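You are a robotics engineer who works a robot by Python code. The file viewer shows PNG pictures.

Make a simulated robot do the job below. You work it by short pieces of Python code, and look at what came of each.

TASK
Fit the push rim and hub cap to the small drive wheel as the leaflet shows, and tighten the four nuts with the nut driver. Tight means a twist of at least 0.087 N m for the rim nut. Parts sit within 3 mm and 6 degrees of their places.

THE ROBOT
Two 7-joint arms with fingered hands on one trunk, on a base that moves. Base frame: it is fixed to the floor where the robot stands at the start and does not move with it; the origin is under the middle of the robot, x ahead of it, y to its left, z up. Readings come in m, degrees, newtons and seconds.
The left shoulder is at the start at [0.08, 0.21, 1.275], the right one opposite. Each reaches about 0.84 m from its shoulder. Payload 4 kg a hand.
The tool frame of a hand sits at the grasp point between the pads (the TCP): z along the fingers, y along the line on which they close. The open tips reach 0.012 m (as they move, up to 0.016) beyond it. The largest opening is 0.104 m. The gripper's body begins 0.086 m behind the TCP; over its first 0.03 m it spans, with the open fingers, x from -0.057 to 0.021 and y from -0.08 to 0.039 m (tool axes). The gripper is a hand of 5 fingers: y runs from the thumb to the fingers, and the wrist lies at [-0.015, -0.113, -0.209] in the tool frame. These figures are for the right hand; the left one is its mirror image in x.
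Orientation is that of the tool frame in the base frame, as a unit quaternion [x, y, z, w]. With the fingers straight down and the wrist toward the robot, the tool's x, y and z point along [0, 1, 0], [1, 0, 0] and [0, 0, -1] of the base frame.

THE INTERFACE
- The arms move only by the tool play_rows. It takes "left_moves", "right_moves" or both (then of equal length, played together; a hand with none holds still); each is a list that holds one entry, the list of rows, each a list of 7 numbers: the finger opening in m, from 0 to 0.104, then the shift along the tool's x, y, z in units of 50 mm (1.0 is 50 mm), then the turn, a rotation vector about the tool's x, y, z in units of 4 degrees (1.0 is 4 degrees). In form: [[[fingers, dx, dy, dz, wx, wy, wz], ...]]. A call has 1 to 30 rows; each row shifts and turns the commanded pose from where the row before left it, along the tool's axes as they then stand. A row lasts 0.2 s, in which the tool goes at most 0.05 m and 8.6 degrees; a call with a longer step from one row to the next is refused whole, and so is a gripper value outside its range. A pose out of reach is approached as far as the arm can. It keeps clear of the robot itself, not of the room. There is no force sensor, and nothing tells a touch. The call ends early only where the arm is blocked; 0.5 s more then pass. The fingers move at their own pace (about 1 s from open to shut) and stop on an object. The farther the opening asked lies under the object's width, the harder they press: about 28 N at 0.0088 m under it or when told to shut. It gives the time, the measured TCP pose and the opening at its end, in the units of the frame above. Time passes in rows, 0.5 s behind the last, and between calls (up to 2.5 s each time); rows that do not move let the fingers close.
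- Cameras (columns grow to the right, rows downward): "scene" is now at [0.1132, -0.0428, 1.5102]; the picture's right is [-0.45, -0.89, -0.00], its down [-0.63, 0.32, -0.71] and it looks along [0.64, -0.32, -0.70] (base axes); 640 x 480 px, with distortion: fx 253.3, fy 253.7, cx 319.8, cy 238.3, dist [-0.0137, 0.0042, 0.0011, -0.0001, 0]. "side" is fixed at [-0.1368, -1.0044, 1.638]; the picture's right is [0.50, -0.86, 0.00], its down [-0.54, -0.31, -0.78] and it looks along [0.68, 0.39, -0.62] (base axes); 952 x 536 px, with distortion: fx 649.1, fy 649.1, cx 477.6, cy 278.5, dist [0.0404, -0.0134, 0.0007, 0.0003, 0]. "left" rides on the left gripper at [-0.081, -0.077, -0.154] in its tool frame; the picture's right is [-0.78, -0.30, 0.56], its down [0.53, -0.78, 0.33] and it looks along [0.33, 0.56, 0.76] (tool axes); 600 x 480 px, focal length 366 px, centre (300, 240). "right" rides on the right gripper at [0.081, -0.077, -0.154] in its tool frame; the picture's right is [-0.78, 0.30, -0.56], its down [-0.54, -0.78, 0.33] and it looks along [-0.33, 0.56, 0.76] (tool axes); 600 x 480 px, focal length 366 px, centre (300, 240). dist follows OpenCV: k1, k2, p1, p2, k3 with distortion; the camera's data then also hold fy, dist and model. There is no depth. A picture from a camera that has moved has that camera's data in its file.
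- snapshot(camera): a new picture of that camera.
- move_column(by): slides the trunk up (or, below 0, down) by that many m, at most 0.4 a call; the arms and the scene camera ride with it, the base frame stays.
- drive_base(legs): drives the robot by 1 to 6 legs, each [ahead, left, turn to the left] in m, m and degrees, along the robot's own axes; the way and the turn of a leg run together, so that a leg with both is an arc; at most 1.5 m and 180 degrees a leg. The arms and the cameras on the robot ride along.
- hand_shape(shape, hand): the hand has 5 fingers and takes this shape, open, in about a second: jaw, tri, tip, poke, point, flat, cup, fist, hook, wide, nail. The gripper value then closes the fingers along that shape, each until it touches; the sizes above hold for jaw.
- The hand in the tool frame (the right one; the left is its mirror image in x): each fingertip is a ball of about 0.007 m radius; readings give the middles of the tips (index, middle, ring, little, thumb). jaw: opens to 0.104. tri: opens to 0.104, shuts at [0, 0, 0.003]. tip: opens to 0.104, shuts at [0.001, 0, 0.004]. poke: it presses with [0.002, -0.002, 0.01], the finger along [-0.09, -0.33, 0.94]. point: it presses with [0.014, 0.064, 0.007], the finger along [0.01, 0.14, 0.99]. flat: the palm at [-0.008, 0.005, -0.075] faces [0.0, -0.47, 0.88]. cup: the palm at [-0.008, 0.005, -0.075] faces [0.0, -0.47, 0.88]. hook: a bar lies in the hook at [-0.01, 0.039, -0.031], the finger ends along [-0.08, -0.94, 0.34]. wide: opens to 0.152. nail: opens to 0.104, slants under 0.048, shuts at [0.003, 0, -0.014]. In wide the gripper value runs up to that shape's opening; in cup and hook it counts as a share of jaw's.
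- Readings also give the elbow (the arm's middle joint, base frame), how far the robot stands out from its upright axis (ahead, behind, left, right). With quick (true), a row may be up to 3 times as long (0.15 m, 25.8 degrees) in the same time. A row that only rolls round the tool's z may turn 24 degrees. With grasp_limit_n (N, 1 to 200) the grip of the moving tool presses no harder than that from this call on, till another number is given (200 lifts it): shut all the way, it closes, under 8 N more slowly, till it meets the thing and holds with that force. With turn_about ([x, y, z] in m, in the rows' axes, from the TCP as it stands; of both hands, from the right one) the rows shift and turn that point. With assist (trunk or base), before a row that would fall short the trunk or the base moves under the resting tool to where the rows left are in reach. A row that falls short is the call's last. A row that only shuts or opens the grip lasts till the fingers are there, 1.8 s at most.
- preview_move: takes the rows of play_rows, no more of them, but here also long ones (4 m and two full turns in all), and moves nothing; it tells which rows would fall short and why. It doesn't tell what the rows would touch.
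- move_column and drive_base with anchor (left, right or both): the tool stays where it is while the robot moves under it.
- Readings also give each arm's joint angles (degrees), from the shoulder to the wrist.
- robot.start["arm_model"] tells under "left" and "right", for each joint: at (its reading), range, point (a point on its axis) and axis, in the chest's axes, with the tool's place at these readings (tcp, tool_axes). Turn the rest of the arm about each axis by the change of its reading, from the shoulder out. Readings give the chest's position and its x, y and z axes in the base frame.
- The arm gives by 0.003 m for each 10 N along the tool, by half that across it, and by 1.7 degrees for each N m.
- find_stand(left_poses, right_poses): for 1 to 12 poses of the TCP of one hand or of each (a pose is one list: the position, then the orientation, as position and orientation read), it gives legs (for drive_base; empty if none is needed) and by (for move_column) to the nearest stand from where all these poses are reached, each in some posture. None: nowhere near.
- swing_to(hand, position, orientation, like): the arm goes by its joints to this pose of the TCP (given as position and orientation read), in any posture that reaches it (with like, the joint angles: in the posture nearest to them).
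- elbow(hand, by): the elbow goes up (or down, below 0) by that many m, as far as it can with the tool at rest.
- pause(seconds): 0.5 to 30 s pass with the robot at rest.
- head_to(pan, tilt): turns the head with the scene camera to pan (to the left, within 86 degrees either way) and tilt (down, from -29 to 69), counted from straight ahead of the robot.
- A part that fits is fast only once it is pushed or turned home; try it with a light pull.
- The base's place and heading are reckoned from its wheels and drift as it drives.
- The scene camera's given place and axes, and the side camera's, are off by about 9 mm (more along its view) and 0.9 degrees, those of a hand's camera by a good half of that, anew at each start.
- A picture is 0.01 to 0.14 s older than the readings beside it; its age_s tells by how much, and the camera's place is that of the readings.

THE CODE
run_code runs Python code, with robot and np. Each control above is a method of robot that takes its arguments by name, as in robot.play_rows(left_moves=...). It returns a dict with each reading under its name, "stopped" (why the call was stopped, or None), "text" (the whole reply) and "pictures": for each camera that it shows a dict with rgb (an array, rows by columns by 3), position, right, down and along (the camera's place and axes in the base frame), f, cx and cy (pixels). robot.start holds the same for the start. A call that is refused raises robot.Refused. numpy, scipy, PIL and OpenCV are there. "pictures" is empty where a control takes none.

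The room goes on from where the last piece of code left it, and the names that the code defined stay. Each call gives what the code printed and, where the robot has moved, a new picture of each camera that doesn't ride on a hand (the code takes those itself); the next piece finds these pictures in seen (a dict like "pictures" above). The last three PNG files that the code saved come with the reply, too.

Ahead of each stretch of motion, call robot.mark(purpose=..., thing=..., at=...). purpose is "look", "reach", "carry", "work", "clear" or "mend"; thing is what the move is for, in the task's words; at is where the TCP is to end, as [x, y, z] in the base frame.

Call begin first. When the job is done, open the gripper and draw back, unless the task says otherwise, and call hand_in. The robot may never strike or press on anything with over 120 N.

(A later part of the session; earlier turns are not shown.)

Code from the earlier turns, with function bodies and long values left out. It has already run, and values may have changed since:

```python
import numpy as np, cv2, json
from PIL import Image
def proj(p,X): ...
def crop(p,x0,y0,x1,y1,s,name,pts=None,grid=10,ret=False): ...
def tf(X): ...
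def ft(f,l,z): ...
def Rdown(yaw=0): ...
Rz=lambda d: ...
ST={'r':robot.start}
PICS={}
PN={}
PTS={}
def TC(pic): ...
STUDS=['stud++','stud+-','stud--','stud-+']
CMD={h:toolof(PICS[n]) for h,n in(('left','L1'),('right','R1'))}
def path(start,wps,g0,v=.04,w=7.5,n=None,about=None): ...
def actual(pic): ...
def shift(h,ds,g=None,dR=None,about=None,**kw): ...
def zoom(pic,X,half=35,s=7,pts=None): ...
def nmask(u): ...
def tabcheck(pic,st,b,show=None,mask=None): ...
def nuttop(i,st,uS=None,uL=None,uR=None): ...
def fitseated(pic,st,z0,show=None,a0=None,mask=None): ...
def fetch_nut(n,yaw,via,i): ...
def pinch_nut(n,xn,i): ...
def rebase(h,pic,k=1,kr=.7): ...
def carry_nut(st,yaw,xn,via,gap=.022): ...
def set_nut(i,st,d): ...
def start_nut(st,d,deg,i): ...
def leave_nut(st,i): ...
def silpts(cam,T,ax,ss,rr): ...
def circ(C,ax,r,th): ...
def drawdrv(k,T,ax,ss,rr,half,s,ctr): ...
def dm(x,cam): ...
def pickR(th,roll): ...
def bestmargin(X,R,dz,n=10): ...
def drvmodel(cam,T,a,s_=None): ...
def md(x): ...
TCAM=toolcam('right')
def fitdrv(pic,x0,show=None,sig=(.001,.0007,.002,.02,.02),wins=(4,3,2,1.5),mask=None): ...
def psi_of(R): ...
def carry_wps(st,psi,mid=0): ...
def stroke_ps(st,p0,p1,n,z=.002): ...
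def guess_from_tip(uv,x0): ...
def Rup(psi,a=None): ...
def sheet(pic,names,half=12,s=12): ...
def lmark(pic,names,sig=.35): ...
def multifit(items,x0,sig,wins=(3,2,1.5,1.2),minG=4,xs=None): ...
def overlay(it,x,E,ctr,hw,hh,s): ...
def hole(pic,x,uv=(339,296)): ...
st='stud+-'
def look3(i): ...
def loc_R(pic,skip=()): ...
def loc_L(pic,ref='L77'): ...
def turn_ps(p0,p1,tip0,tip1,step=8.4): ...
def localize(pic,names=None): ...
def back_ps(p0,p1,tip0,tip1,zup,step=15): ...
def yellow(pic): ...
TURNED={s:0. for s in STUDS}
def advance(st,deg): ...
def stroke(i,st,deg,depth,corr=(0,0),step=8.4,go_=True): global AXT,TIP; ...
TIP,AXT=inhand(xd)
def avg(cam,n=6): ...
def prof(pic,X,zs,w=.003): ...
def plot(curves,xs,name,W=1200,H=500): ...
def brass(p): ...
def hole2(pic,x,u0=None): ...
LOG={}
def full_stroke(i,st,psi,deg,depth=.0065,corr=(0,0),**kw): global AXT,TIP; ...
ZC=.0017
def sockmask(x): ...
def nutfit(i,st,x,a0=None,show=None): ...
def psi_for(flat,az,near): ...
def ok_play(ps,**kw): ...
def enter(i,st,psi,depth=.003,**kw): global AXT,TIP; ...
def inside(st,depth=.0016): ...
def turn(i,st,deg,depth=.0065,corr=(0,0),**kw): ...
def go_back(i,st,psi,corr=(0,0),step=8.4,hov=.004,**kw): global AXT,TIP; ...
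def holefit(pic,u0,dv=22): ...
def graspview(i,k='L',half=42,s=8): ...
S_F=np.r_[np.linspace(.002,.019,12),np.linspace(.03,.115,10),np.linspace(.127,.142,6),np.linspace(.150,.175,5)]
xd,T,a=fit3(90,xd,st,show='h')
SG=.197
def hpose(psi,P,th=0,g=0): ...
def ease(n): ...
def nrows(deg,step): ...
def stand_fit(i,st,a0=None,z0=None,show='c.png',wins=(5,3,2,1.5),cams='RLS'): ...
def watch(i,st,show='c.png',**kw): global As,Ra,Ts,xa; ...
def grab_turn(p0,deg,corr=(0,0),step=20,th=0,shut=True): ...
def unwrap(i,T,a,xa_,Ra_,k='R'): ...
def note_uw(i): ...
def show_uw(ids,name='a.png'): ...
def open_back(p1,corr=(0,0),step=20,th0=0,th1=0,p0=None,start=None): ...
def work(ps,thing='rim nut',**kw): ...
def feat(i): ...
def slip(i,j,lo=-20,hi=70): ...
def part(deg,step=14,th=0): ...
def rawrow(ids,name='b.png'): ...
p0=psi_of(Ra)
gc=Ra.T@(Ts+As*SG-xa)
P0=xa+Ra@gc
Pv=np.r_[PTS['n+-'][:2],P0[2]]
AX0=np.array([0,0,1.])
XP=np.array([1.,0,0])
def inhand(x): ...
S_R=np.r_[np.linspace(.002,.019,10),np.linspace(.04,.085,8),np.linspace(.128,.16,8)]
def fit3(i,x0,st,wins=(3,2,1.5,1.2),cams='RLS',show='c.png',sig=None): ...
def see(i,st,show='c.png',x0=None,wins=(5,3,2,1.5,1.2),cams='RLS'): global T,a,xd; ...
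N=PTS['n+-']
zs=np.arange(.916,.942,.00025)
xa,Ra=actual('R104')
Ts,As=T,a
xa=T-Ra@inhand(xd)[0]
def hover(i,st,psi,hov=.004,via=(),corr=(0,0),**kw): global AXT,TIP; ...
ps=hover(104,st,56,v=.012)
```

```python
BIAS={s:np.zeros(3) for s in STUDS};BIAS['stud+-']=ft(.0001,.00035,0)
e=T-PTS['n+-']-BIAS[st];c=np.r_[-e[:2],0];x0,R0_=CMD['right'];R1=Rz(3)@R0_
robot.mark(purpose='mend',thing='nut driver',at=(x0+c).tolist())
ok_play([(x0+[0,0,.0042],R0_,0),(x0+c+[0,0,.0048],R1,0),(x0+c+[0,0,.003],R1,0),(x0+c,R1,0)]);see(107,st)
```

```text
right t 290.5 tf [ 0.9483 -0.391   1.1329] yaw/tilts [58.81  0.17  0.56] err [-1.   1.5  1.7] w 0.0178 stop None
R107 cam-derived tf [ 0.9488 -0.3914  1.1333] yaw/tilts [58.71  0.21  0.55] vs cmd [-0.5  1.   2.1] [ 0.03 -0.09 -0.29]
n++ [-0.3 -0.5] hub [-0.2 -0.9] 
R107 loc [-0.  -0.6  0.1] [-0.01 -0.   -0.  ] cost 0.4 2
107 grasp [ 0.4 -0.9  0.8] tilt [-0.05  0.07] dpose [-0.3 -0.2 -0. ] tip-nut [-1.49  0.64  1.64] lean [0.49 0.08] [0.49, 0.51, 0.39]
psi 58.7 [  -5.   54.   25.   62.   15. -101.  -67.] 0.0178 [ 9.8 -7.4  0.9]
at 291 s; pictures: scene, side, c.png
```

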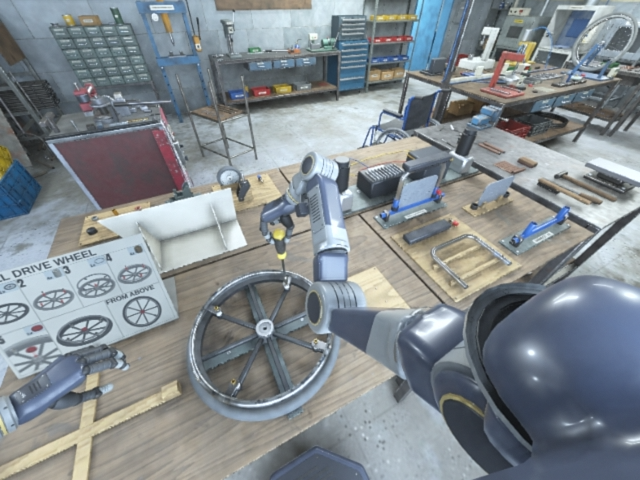

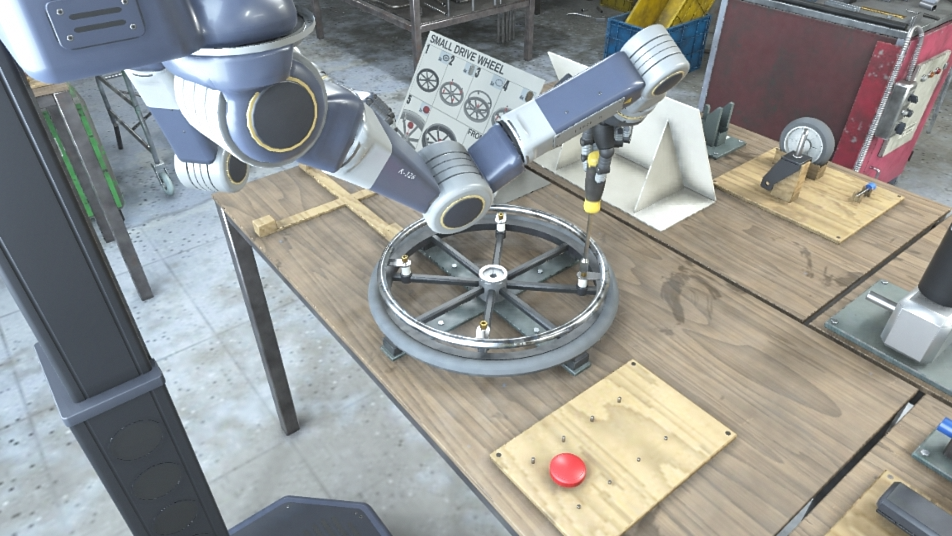

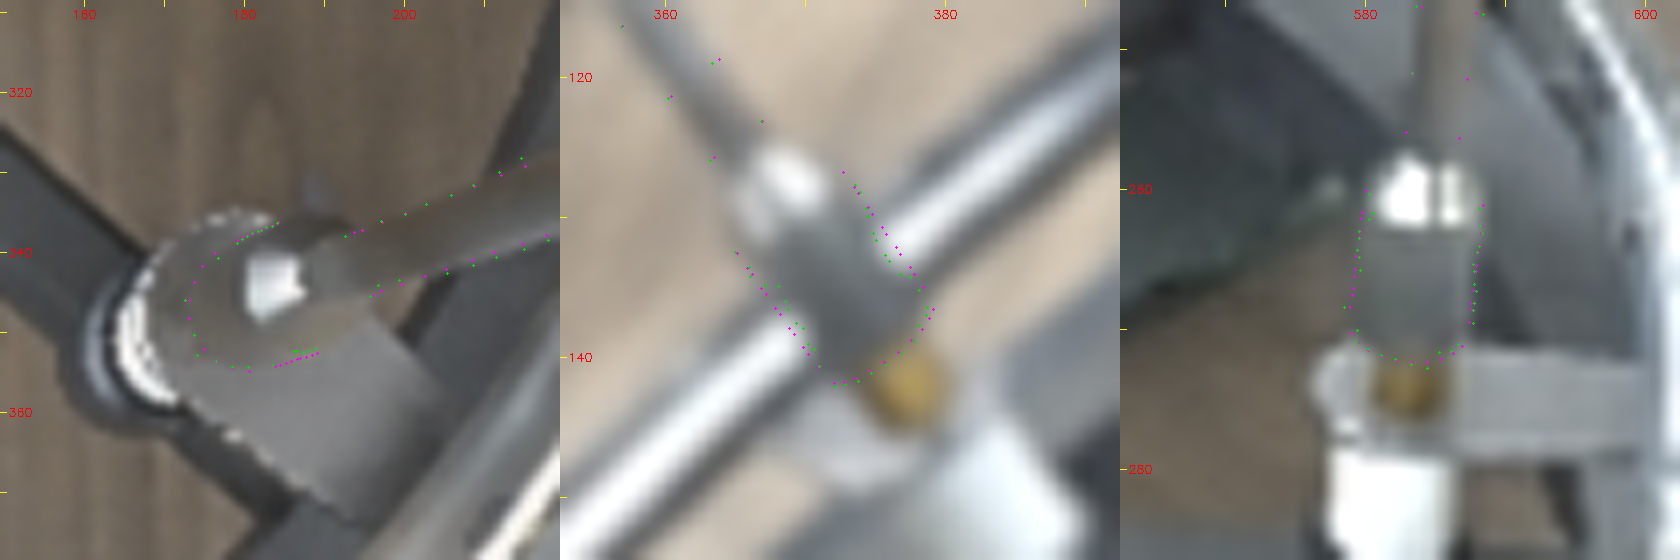

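```python
e=T-PTS['n+-']-BIAS[st];c=np.r_[-e[:2],0];x0,R0_=CMD['right']
ok_play([(x0+[0,0,.004],R0_,0),(x0+c+[0,0,.0045],R0_,0)]);see(108,st)
```

```text
right t 291.2 tf [ 0.9525 -0.3913  1.1344] yaw/tilts [58.81  0.3   0.78] err [ 1.6  1.4 -1.3] w 0.0173 stop None
R108 cam-derived tf [ 0.9506 -0.3928  1.135 ] yaw/tilts [58.71  0.26  0.7 ] vs cmd [-0.3 -0.1 -0.7] [ 0.06  0.07 -0.29]
n++ [-0.1 -0.3] hub [-0.1 -0.6] 
R108 loc [-0.1 -0.4 -0. ] [-0.01  0.   -0.  ] cost 0.1 2
108 grasp [ 0.2 -0.8  1. ] tilt [ 1.02 -0.44] dpose [-0.1 -0.4 -0. ] tip-nut [-3.96 -0.34  3.18] lean [ 1.83 -0.01] [0.46, 0.45, 0.45]
psi 58.7 [  -5.   55.   25.   61.   14. -101.  -67.] 0.0173 [ 9.8 -9.2 -1.6]
at 291 s; pictures: scene, side, c.png
```

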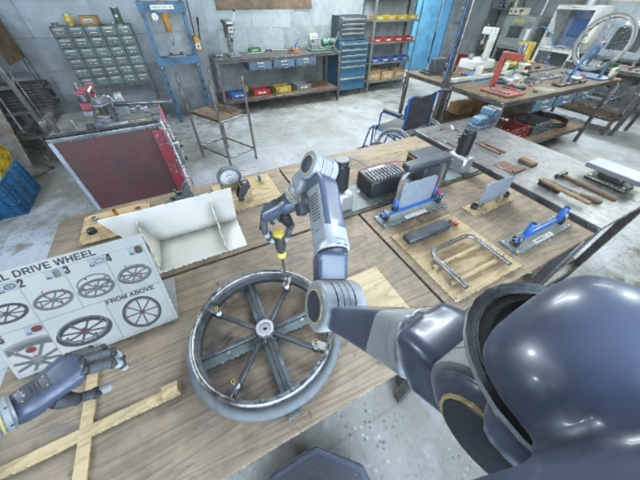

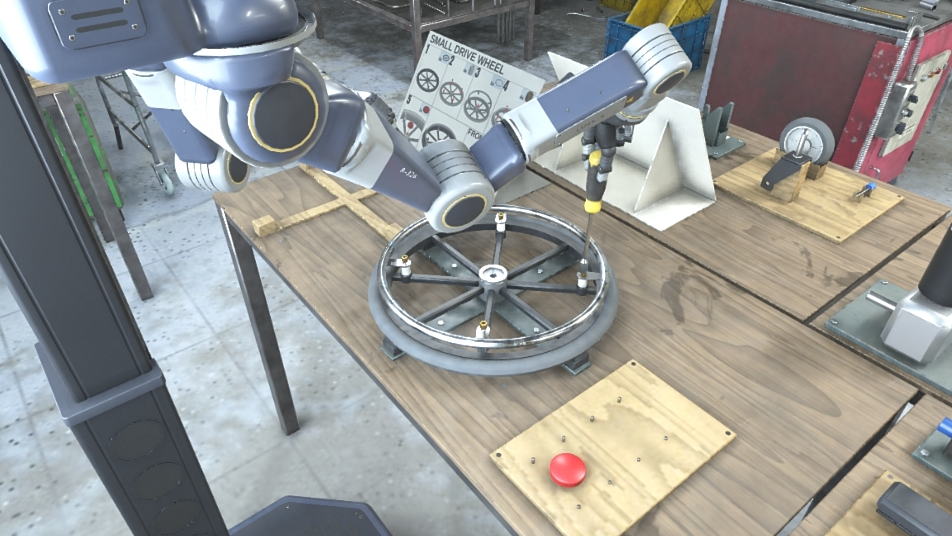

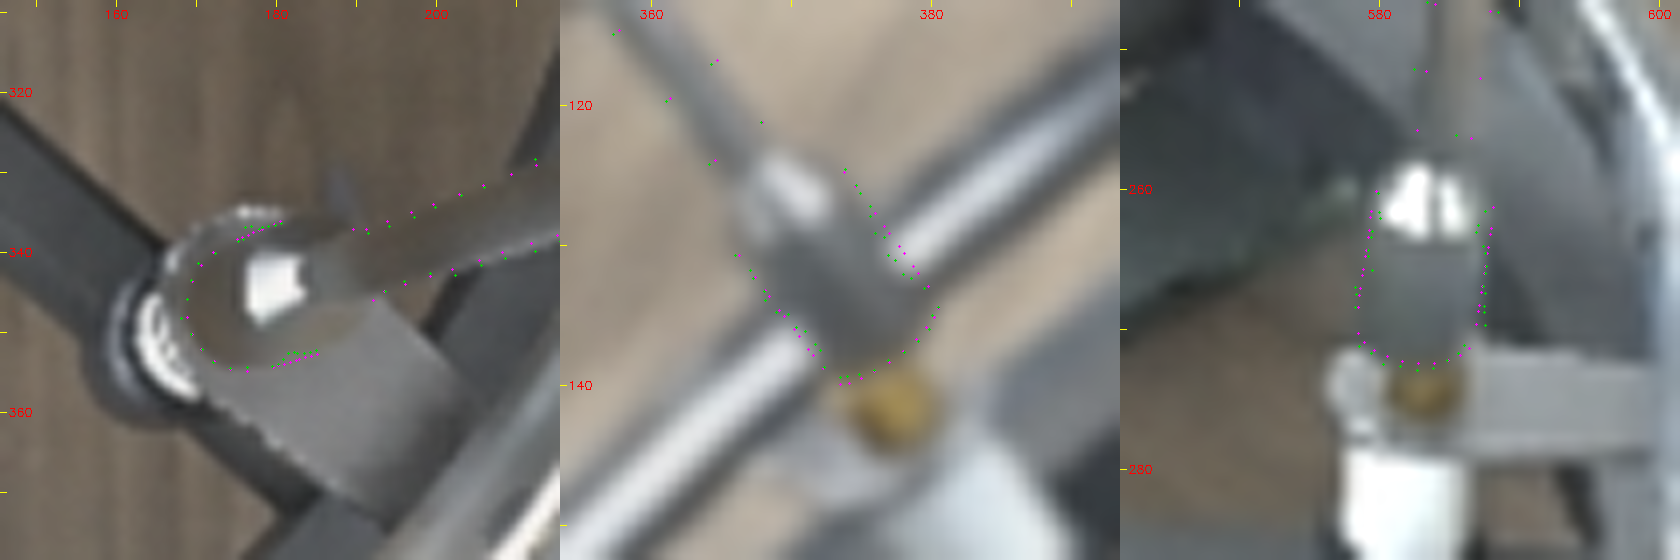

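```python
def trim(i,st,psi,h,upright=True):
    global TIP,AXT
    N=PTS['n'+st[4:]]+BIAS[st]+[0,0,ZC];TIP,AXT=inhand(xd);Ra_=actual(f'R{i}')[1];CMD['right']=(T-Ra_@TIP,Ra_);R1=Rup(psi) if upright else Ra_
    return [(N+[0,0,z]-R1@TIP,R1,0) for z in h]
ok_play(trim(108,st,58.7,[.0018,.0015]));see(109,st)
```

```text
right t 291.8 tf [ 0.9481 -0.3917  1.1361] yaw/tilts [59.06  0.01 -1.15] err [-0.2  1.2  1. ] w 0.0173 stop None
R109 cam-derived tf [ 0.9485 -0.3919  1.1345] yaw/tilts [59.03 -0.02 -1.12] vs cmd [ 0.2  0.9 -0.6] [-0.04  0.01  0.33]
n++ [-0.4  0.5] hub [ 0.2 -0.1] 
R109 loc [-0.  -0.1  0.7] [ 0.01 -0.01 -0.  ] cost 0.8 2
109 grasp [-0.2 -2.6  1.3] tilt [ 1.08 -0.03] dpose [-0.  -0.   0.1] tip-nut [0.26 0.62 3.08] lean [-0.17 -0.36] [0.42, 0.47, 0.4]
psi 59.0 [  -6.   53.   25.   64.   15. -101.  -68.] 0.0173 [ 9.8 -9.2 -1.6]
at 292 s; pictures: scene, side, c.png
```

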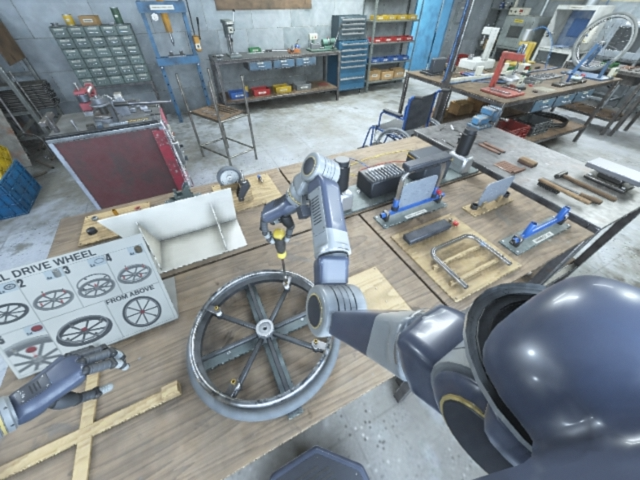

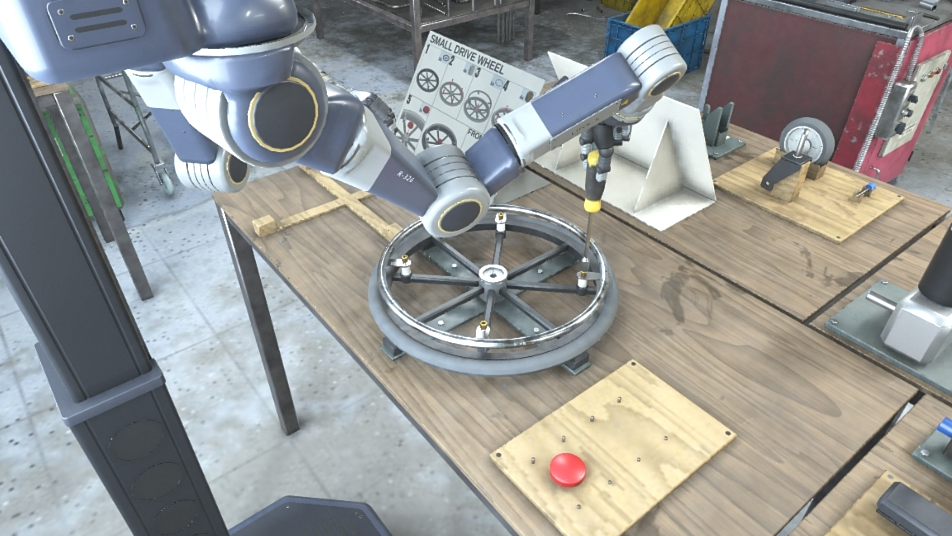

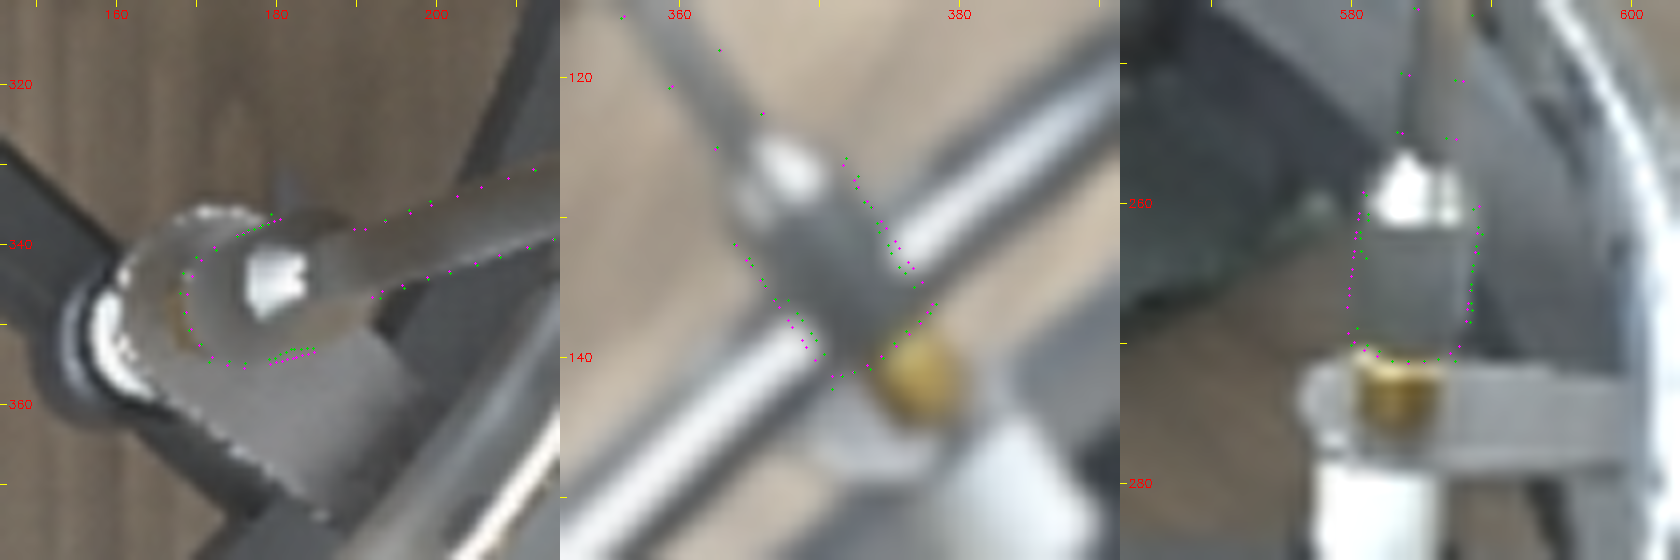

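```python
robot.mark(purpose='work',thing='rim nut',at=(CMD['right'][0]-[0,0,.012]).tolist())
shift('right',[[0,0,-.0022],[0,0,-.0044]]);see(110,st)
```

```text
right t 292.6 tf [ 0.9492 -0.3918  1.1326] yaw/tilts [59.06  0.01 -1.15] err [0.9 1.1 1.9] w 0.0187 stop None
R110 cam-derived tf [ 0.9488 -0.3922  1.1337] yaw/tilts [59.03 -0.05 -1.25] vs cmd [0.5 0.7 3. ] [-0.09 -0.12  0.33]
n++ [0.6 0.1] hub [ 0.9 -0.3] 
R110 loc [-0.5  0.   0. ] [0.   0.01 0.01] cost 0.2 2
110 grasp [ 0.1 -0.7  0.7] tilt [ 0.62 -0.53] dpose [ 0.2 -0.3  0.1] tip-nut [ 1.86 -0.51  2.22] lean [-0.43  0.32] [0.52, 0.49, 0.44]
psi 59.0 [  -5.   53.   25.   64.   15. -100.  -68.] 0.0187 [ 8.5 -7.9 -1. ]
at 293 s; pictures: scene, side, c.png
```

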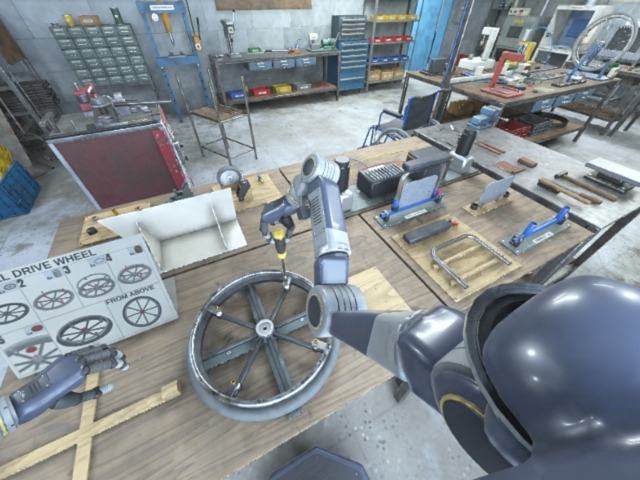

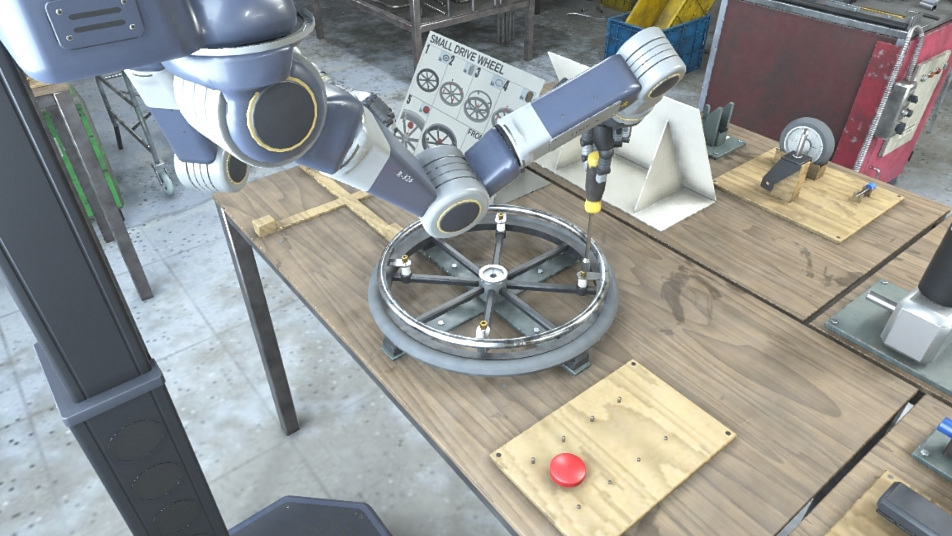

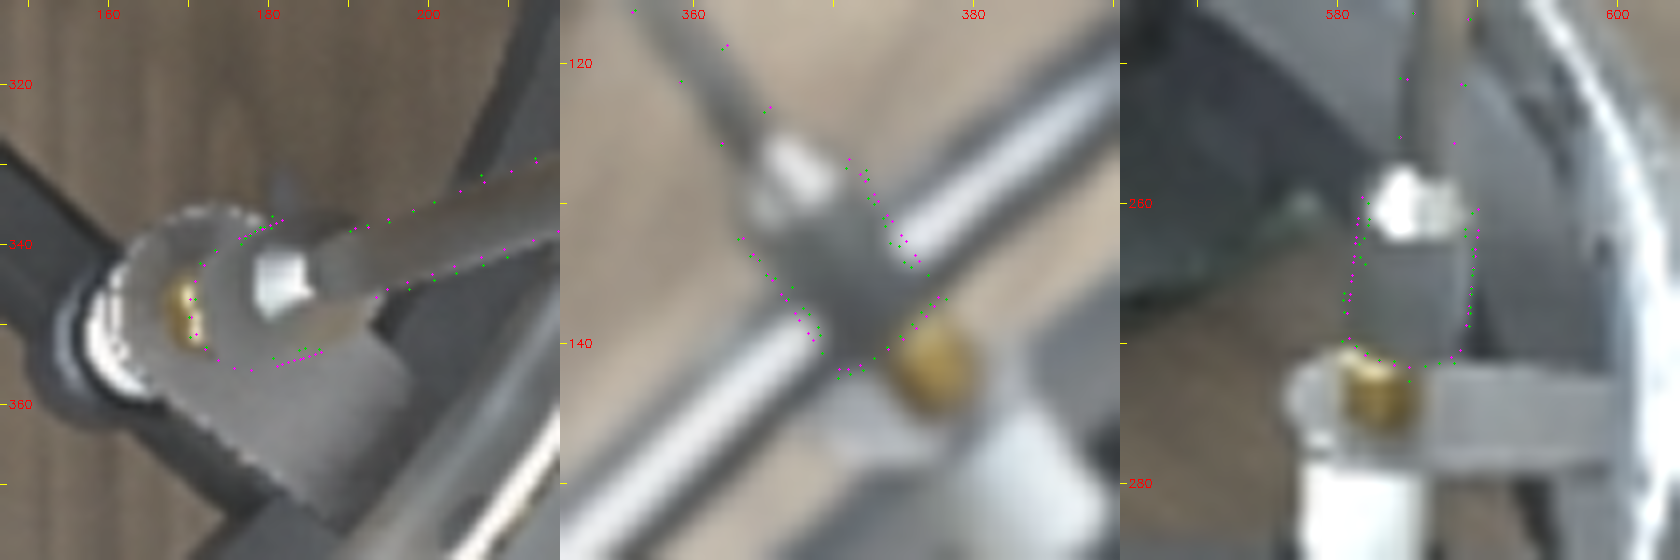

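```python
for i in(105,106,107,108,109,110):
    Ts,As=LOG[i]['T'],LOG[i]['a'];Ra=actual(f'R{i}')[1];xa=Ts-Ra@inhand(LOG[i]['xd'])[0];note_uw(i)
show_uw([104,105,107,108,109,110])
def hexdraw(pic,X,angs,half=11,s=18):
    c=TC(pic);u=proj(c,X)[0];x0,y0=int(u[0]-half),int(u[1]-half);out=[]
    for an in angs:
        im=crop(c,x0,y0,x0+2*half,y0+2*half,s,None,ret=True,grid=0)
        if an is not None:
            V=np.array([X+ft(np.cos(t),np.sin(t),0)*.0068 for t in np.radians(an+30+60*np.arange(6))]);P=((proj(c,V)-[x0-.5,y0-.5])*s).astype(np.int32);cv2.polylines(im,[P],True,(255,0,255),1);cv2.putText(im,str(an),(5,20),0,.6,(255,255,0),1)
        out.append(im)
    return np.hstack(out)
N=PTS['n+-']
Image.fromarray(np.vstack([hexdraw('R104',N+[0,0,.0005],[None,3,20,40]),hexdraw('R105',N+[0,0,.0005],[None,3,20,40]),hexdraw('R110',N+[0,0,.0005],[None,3,20,40])])).save('b.png')
```

```text
at 293 s; pictures: a.png, b.png
```

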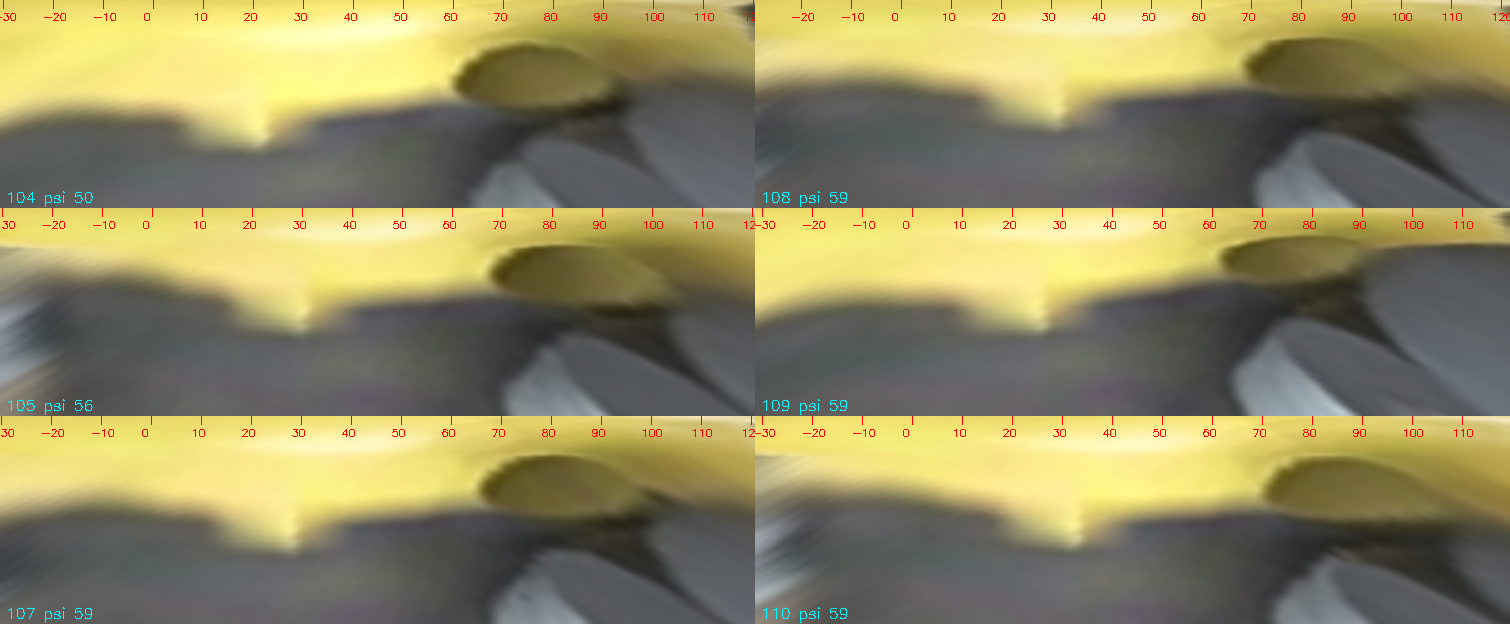

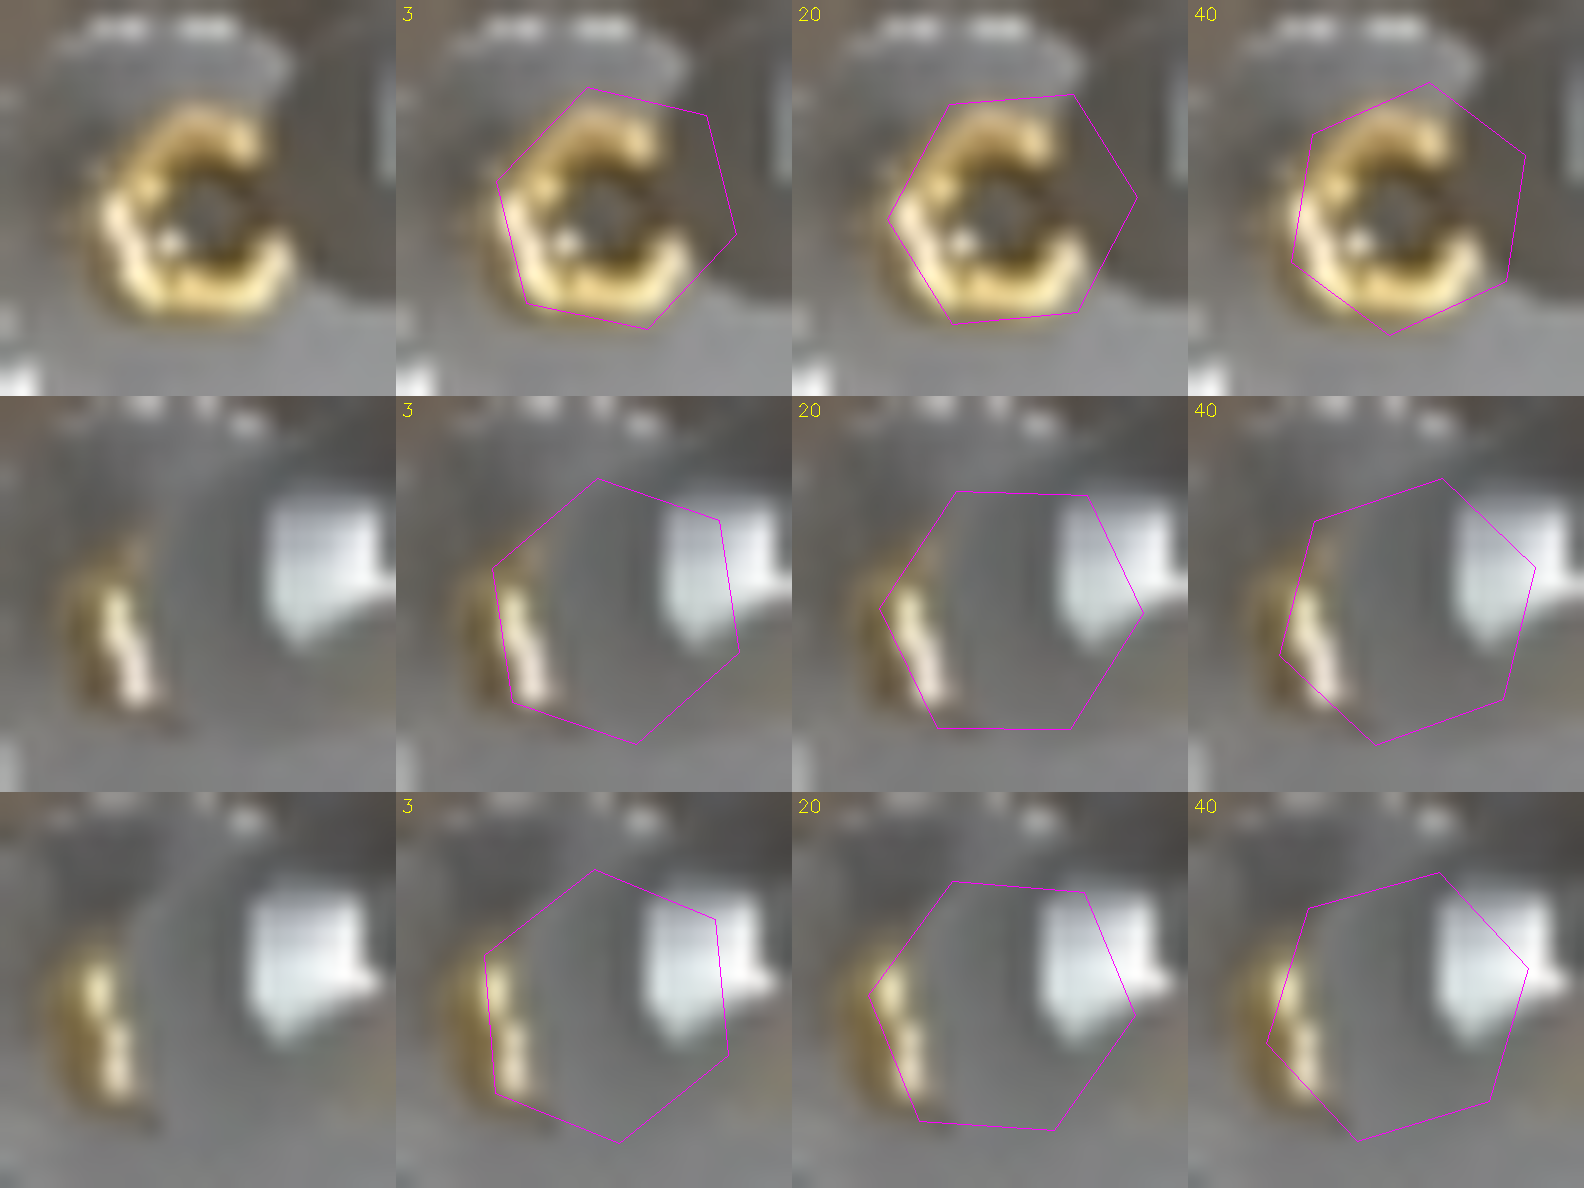

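```python
robot.mark(purpose='mend',thing='nut driver',at=CMD['right'][0].tolist())
e=T-PTS['n+-']-BIAS[st];c=np.r_[-e[:2],0];x0,R0_=CMD['right'];TIP,AXT=inhand(xd);t0=x0+R0_@TIP
ok_play([(x0+[0,0,.0048],R0_,0)]+[(t0+c*k+[0,0,.0052]-Rz(-16*k)@R0_@TIP,Rz(-16*k)@R0_,0) for k in(.5,1)]);see(111,st)
def uw_hang(i):
    global Ts,As,xa,Ra
    Ts,As=LOG[i]['T'],LOG[i]['a'];Ra=actual(f'R{i}')[1];xa=Ts-Ra@inhand(LOG[i]['xd'])[0];note_uw(i)
uw_hang(111);show_uw([110,111])
```

```text
right t 293.7 tf [ 0.9471 -0.3898  1.1368] yaw/tilts [43.19 -0.29 -1.23] err [0.1 2.1 0.9] w 0.0183 stop None
R111 cam-derived tf [ 0.9475 -0.3901  1.1357] yaw/tilts [43.24 -0.31 -1.21] vs cmd [ 0.5  1.8 -0.2] [ 0.09 -0.25  0.54]
n++ [-0.5 -0.7] 
R111 loc [ 0.1 -0.6 -0.2] [-0.01  0.   -0.01] cost 0.2 1
111 grasp [-0.6 -0.3  1.4] tilt [ 0.41 -0.43] dpose [-0.7 -0.1 -0.4] tip-nut [1.77 1.44 2.87] lean [-0.63  0.27] [0.54, 0.56, 0.33]
psi 43.2 [-10.  49.  28.  73.   9. -96. -54.] 0.0183 [ 9.  -7.9  0.8]
at 294 s; pictures: scene, side, c.png, a.png
```

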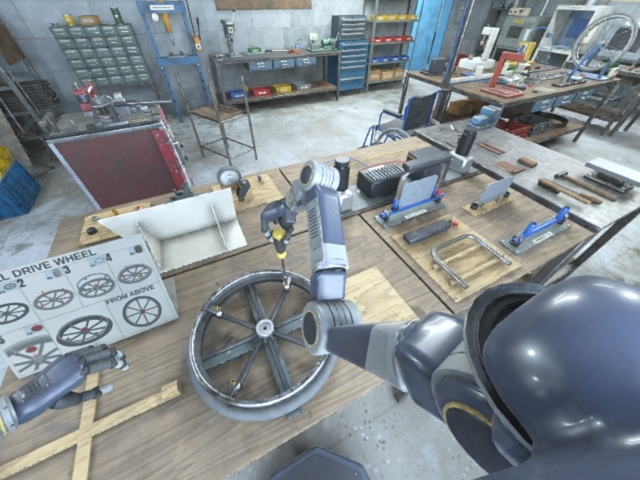

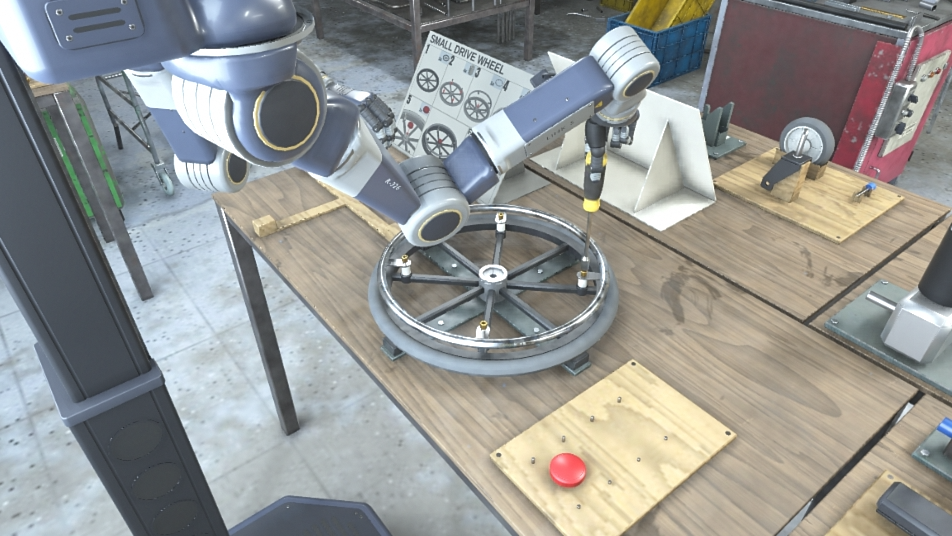

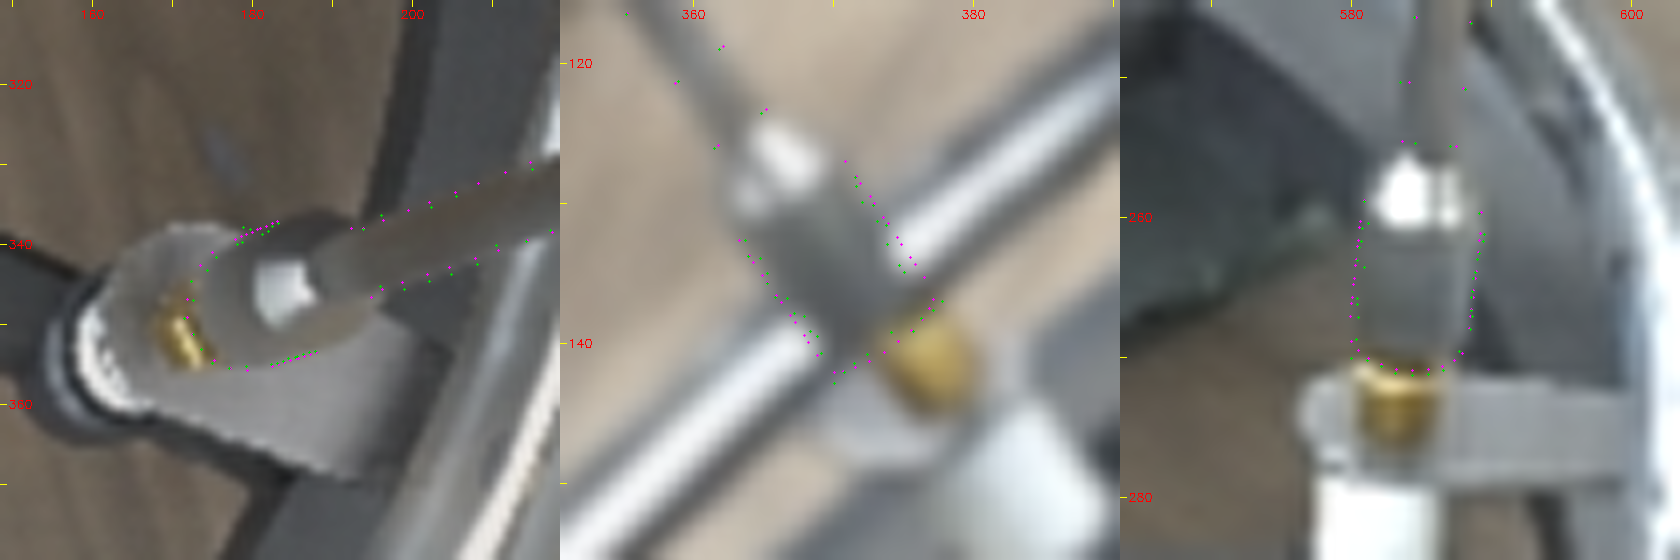

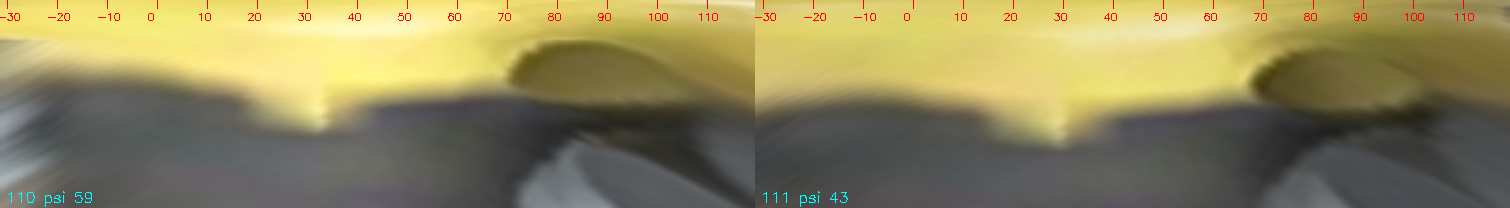

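```python
def settle_in(i,st,psi,tol=.0006,tries=3,cams='RLS'):
    """centre just over the nut, then lower 3 mm into it; returns the last picture number"""
    for _ in range(tries):
        e=T-PTS['n'+st[4:]]-BIAS[st]-[0,0,ZC]
        if np.linalg.norm(e[:2])<tol and e[2]<.0025: break
        ok_play(trim(i,st,psi,([e[2]*.5+.001] if e[2]>.004 else [])+[.0013]));i+=1;see(i,st,'a.png',cams=cams)
    e=T-PTS['n'+st[4:]]-BIAS[st]-[0,0,ZC]
    if np.linalg.norm(e[:2])>tol*1.4: print('not centred');return i
    c=np.r_[-e[:2]*.6,0];shift('right',[c+[0,0,-e[2]-.0005],c+[0,0,-e[2]-.0028]]);i+=1;see(i,st,cams=cams);return i
i=settle_in(111,st,43.2)
```

```text
right t 294.2 tf [ 0.9478 -0.3924  1.1366] yaw/tilts [42.68 -0.16 -0.67] err [0.3 0.4 1.3] w 0.0183 stop None
R112 cam-derived tf [ 0.9481 -0.3926  1.136 ] yaw/tilts [42.74 -0.15 -0.61] vs cmd [0.5 0.2 0.7] [-0.13  0.03 -0.46]
n++ [-0.2  0.6] 
R112 loc [0.3 0.3 0.3] [ 0.01 -0.01  0.  ] cost 0.2 1
112 grasp [-0.3 -0.4  2. ] tilt [ 0.09 -0.18] dpose [-0.6 -0.4 -0.3] tip-nut [1.41 0.09 3.05] lean [-0.43  0.19] [0.54, 0.54, 0.38]
psi 42.7 [-10.  49.  28.  73.   9. -96. -54.] 0.0183 [ 9.  -7.9  0.8]
right t 294.7 tf [ 0.9482 -0.3923  1.1365] yaw/tilts [43.34 -0.03 -0.11] err [0.4 0.7 0.5] w 0.0183 stop None
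R113 cam-derived tf [ 0.9488 -0.3925  1.1358] yaw/tilts [43.25 -0.11 -0.12] vs cmd [ 1.   0.5 -0.2] [0.   0.04 0.05]
n++ [0.5 0.7] 
R113 loc [-0.1  0.6  0.2] [ 0.01 -0.    0.01] cost 0.2 1
113 grasp [-0.1 -0.5  1.6] tilt [ 0.27 -0.19] dpose [-0.4 -0.8 -0. ] tip-nut [-0.33  1.03  3.5 ] lean [ 0.17 -0.12] [0.5, 0.52, 0.41]
psi 43.3 [-10.  50.  28.  72.   9. -96. -54.] 0.0183 [ 9.  -7.9  0.8]
right t 295.2 tf [ 0.9488 -0.3919  1.1352] yaw/tilts [43.34 -0.03 -0.11] err [ 0.8  1.1 -0.3] w 0.0183 stop None
R114 cam-derived tf [ 0.9493 -0.3925  1.1352] yaw/tilts [43.31 -0.25 -0.07] vs cmd [ 1.3  0.5 -0.3] [0.3  0.05 0.11]
n++ [ 1.2 -1.1] 
R114 loc [-1.  -0.2 -0.6] [-0.01  0.03  0.01] cost 1.0 1
114 grasp [-0.  -0.7  0.2] tilt [ 0.2  -0.25] dpose [-0.5 -0.5  0.1] tip-nut [-0.91  0.25  3.5 ] lean [ 0.17 -0.15] [0.47, 0.52, 0.4]
psi 43.3 [-10.  50.  28.  72.   9. -96. -54.] 0.0183 [ 9.  -7.9  0.8]
not centred
at 295 s; pictures: scene, side, a.png
```

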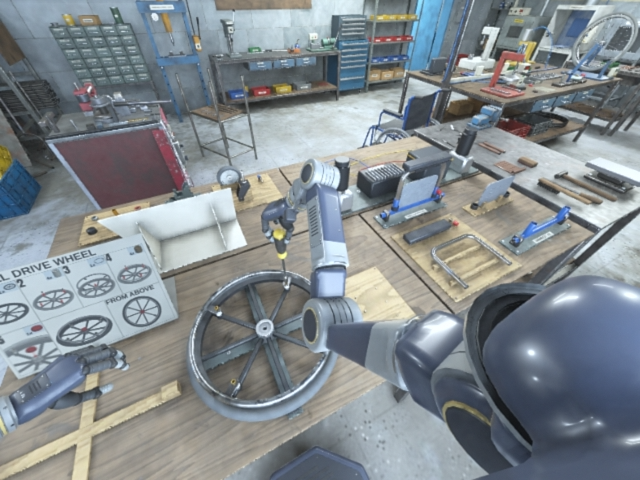

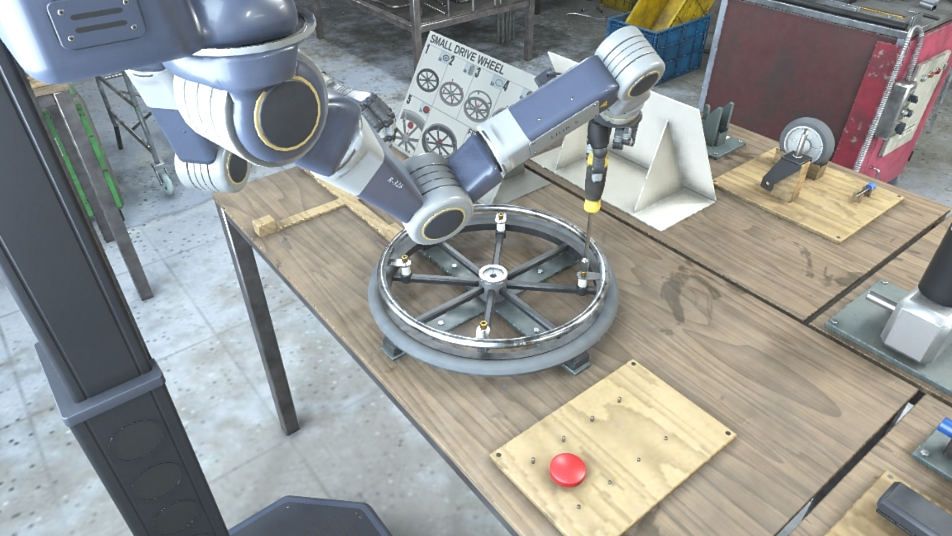

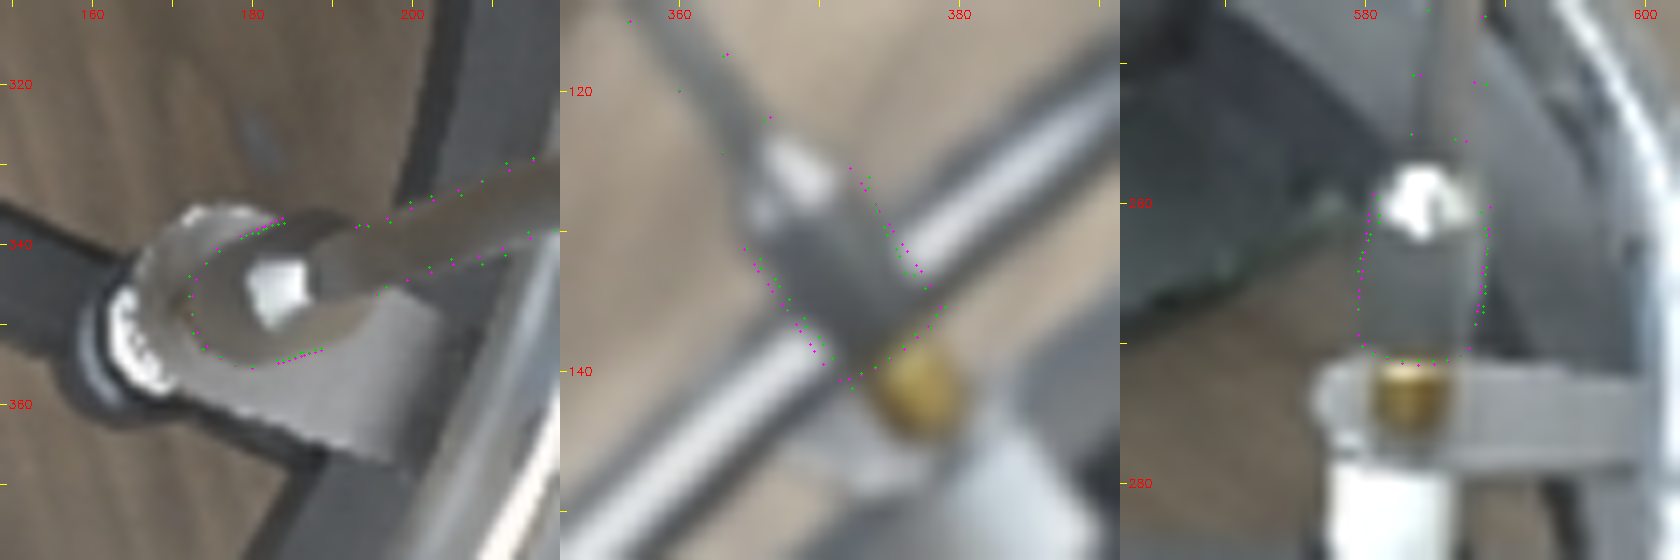

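```python
robot.mark(purpose='work',thing='rim nut',at=(CMD['right'][0]-[0,0,.012]).tolist())
c=ft(.0007,0,0);shift('right',[c+[0,0,-.0008],c+[0,0,-.0025],c+[0,0,-.0045]]);see(115,st)
```

```text
right t 296.0 tf [ 0.949  -0.3923  1.1333] yaw/tilts [43.25 -0.14 -0.09] err [0.3 0.7 2.3] w 0.0183 stop None
R115 cam-derived tf [ 0.9477 -0.3921  1.1324] yaw/tilts [43.29 -0.19 -0.12] vs cmd [-1.   0.9  1.5] [0.22 0.06 0.09]
n++ [-1.4  0.3] 
R115 loc [ 0.9 -0.3  0.3] [-0.   -0.02 -0.01] cost 0.7 1
115 grasp [-0.6 -0.8 -0.2] tilt [ 0.1 -0.2] dpose [-0.2 -0.5  0. ] tip-nut [0.73 0.33 2.16] lean [ 0.01 -0.06] [0.43, 0.49, 0.38]
psi 43.3 [-10.  50.  28.  72.   9. -96. -54.] 0.0183 [ 9.  -7.9  0.8]
at 296 s; pictures: scene, side, c.png
```

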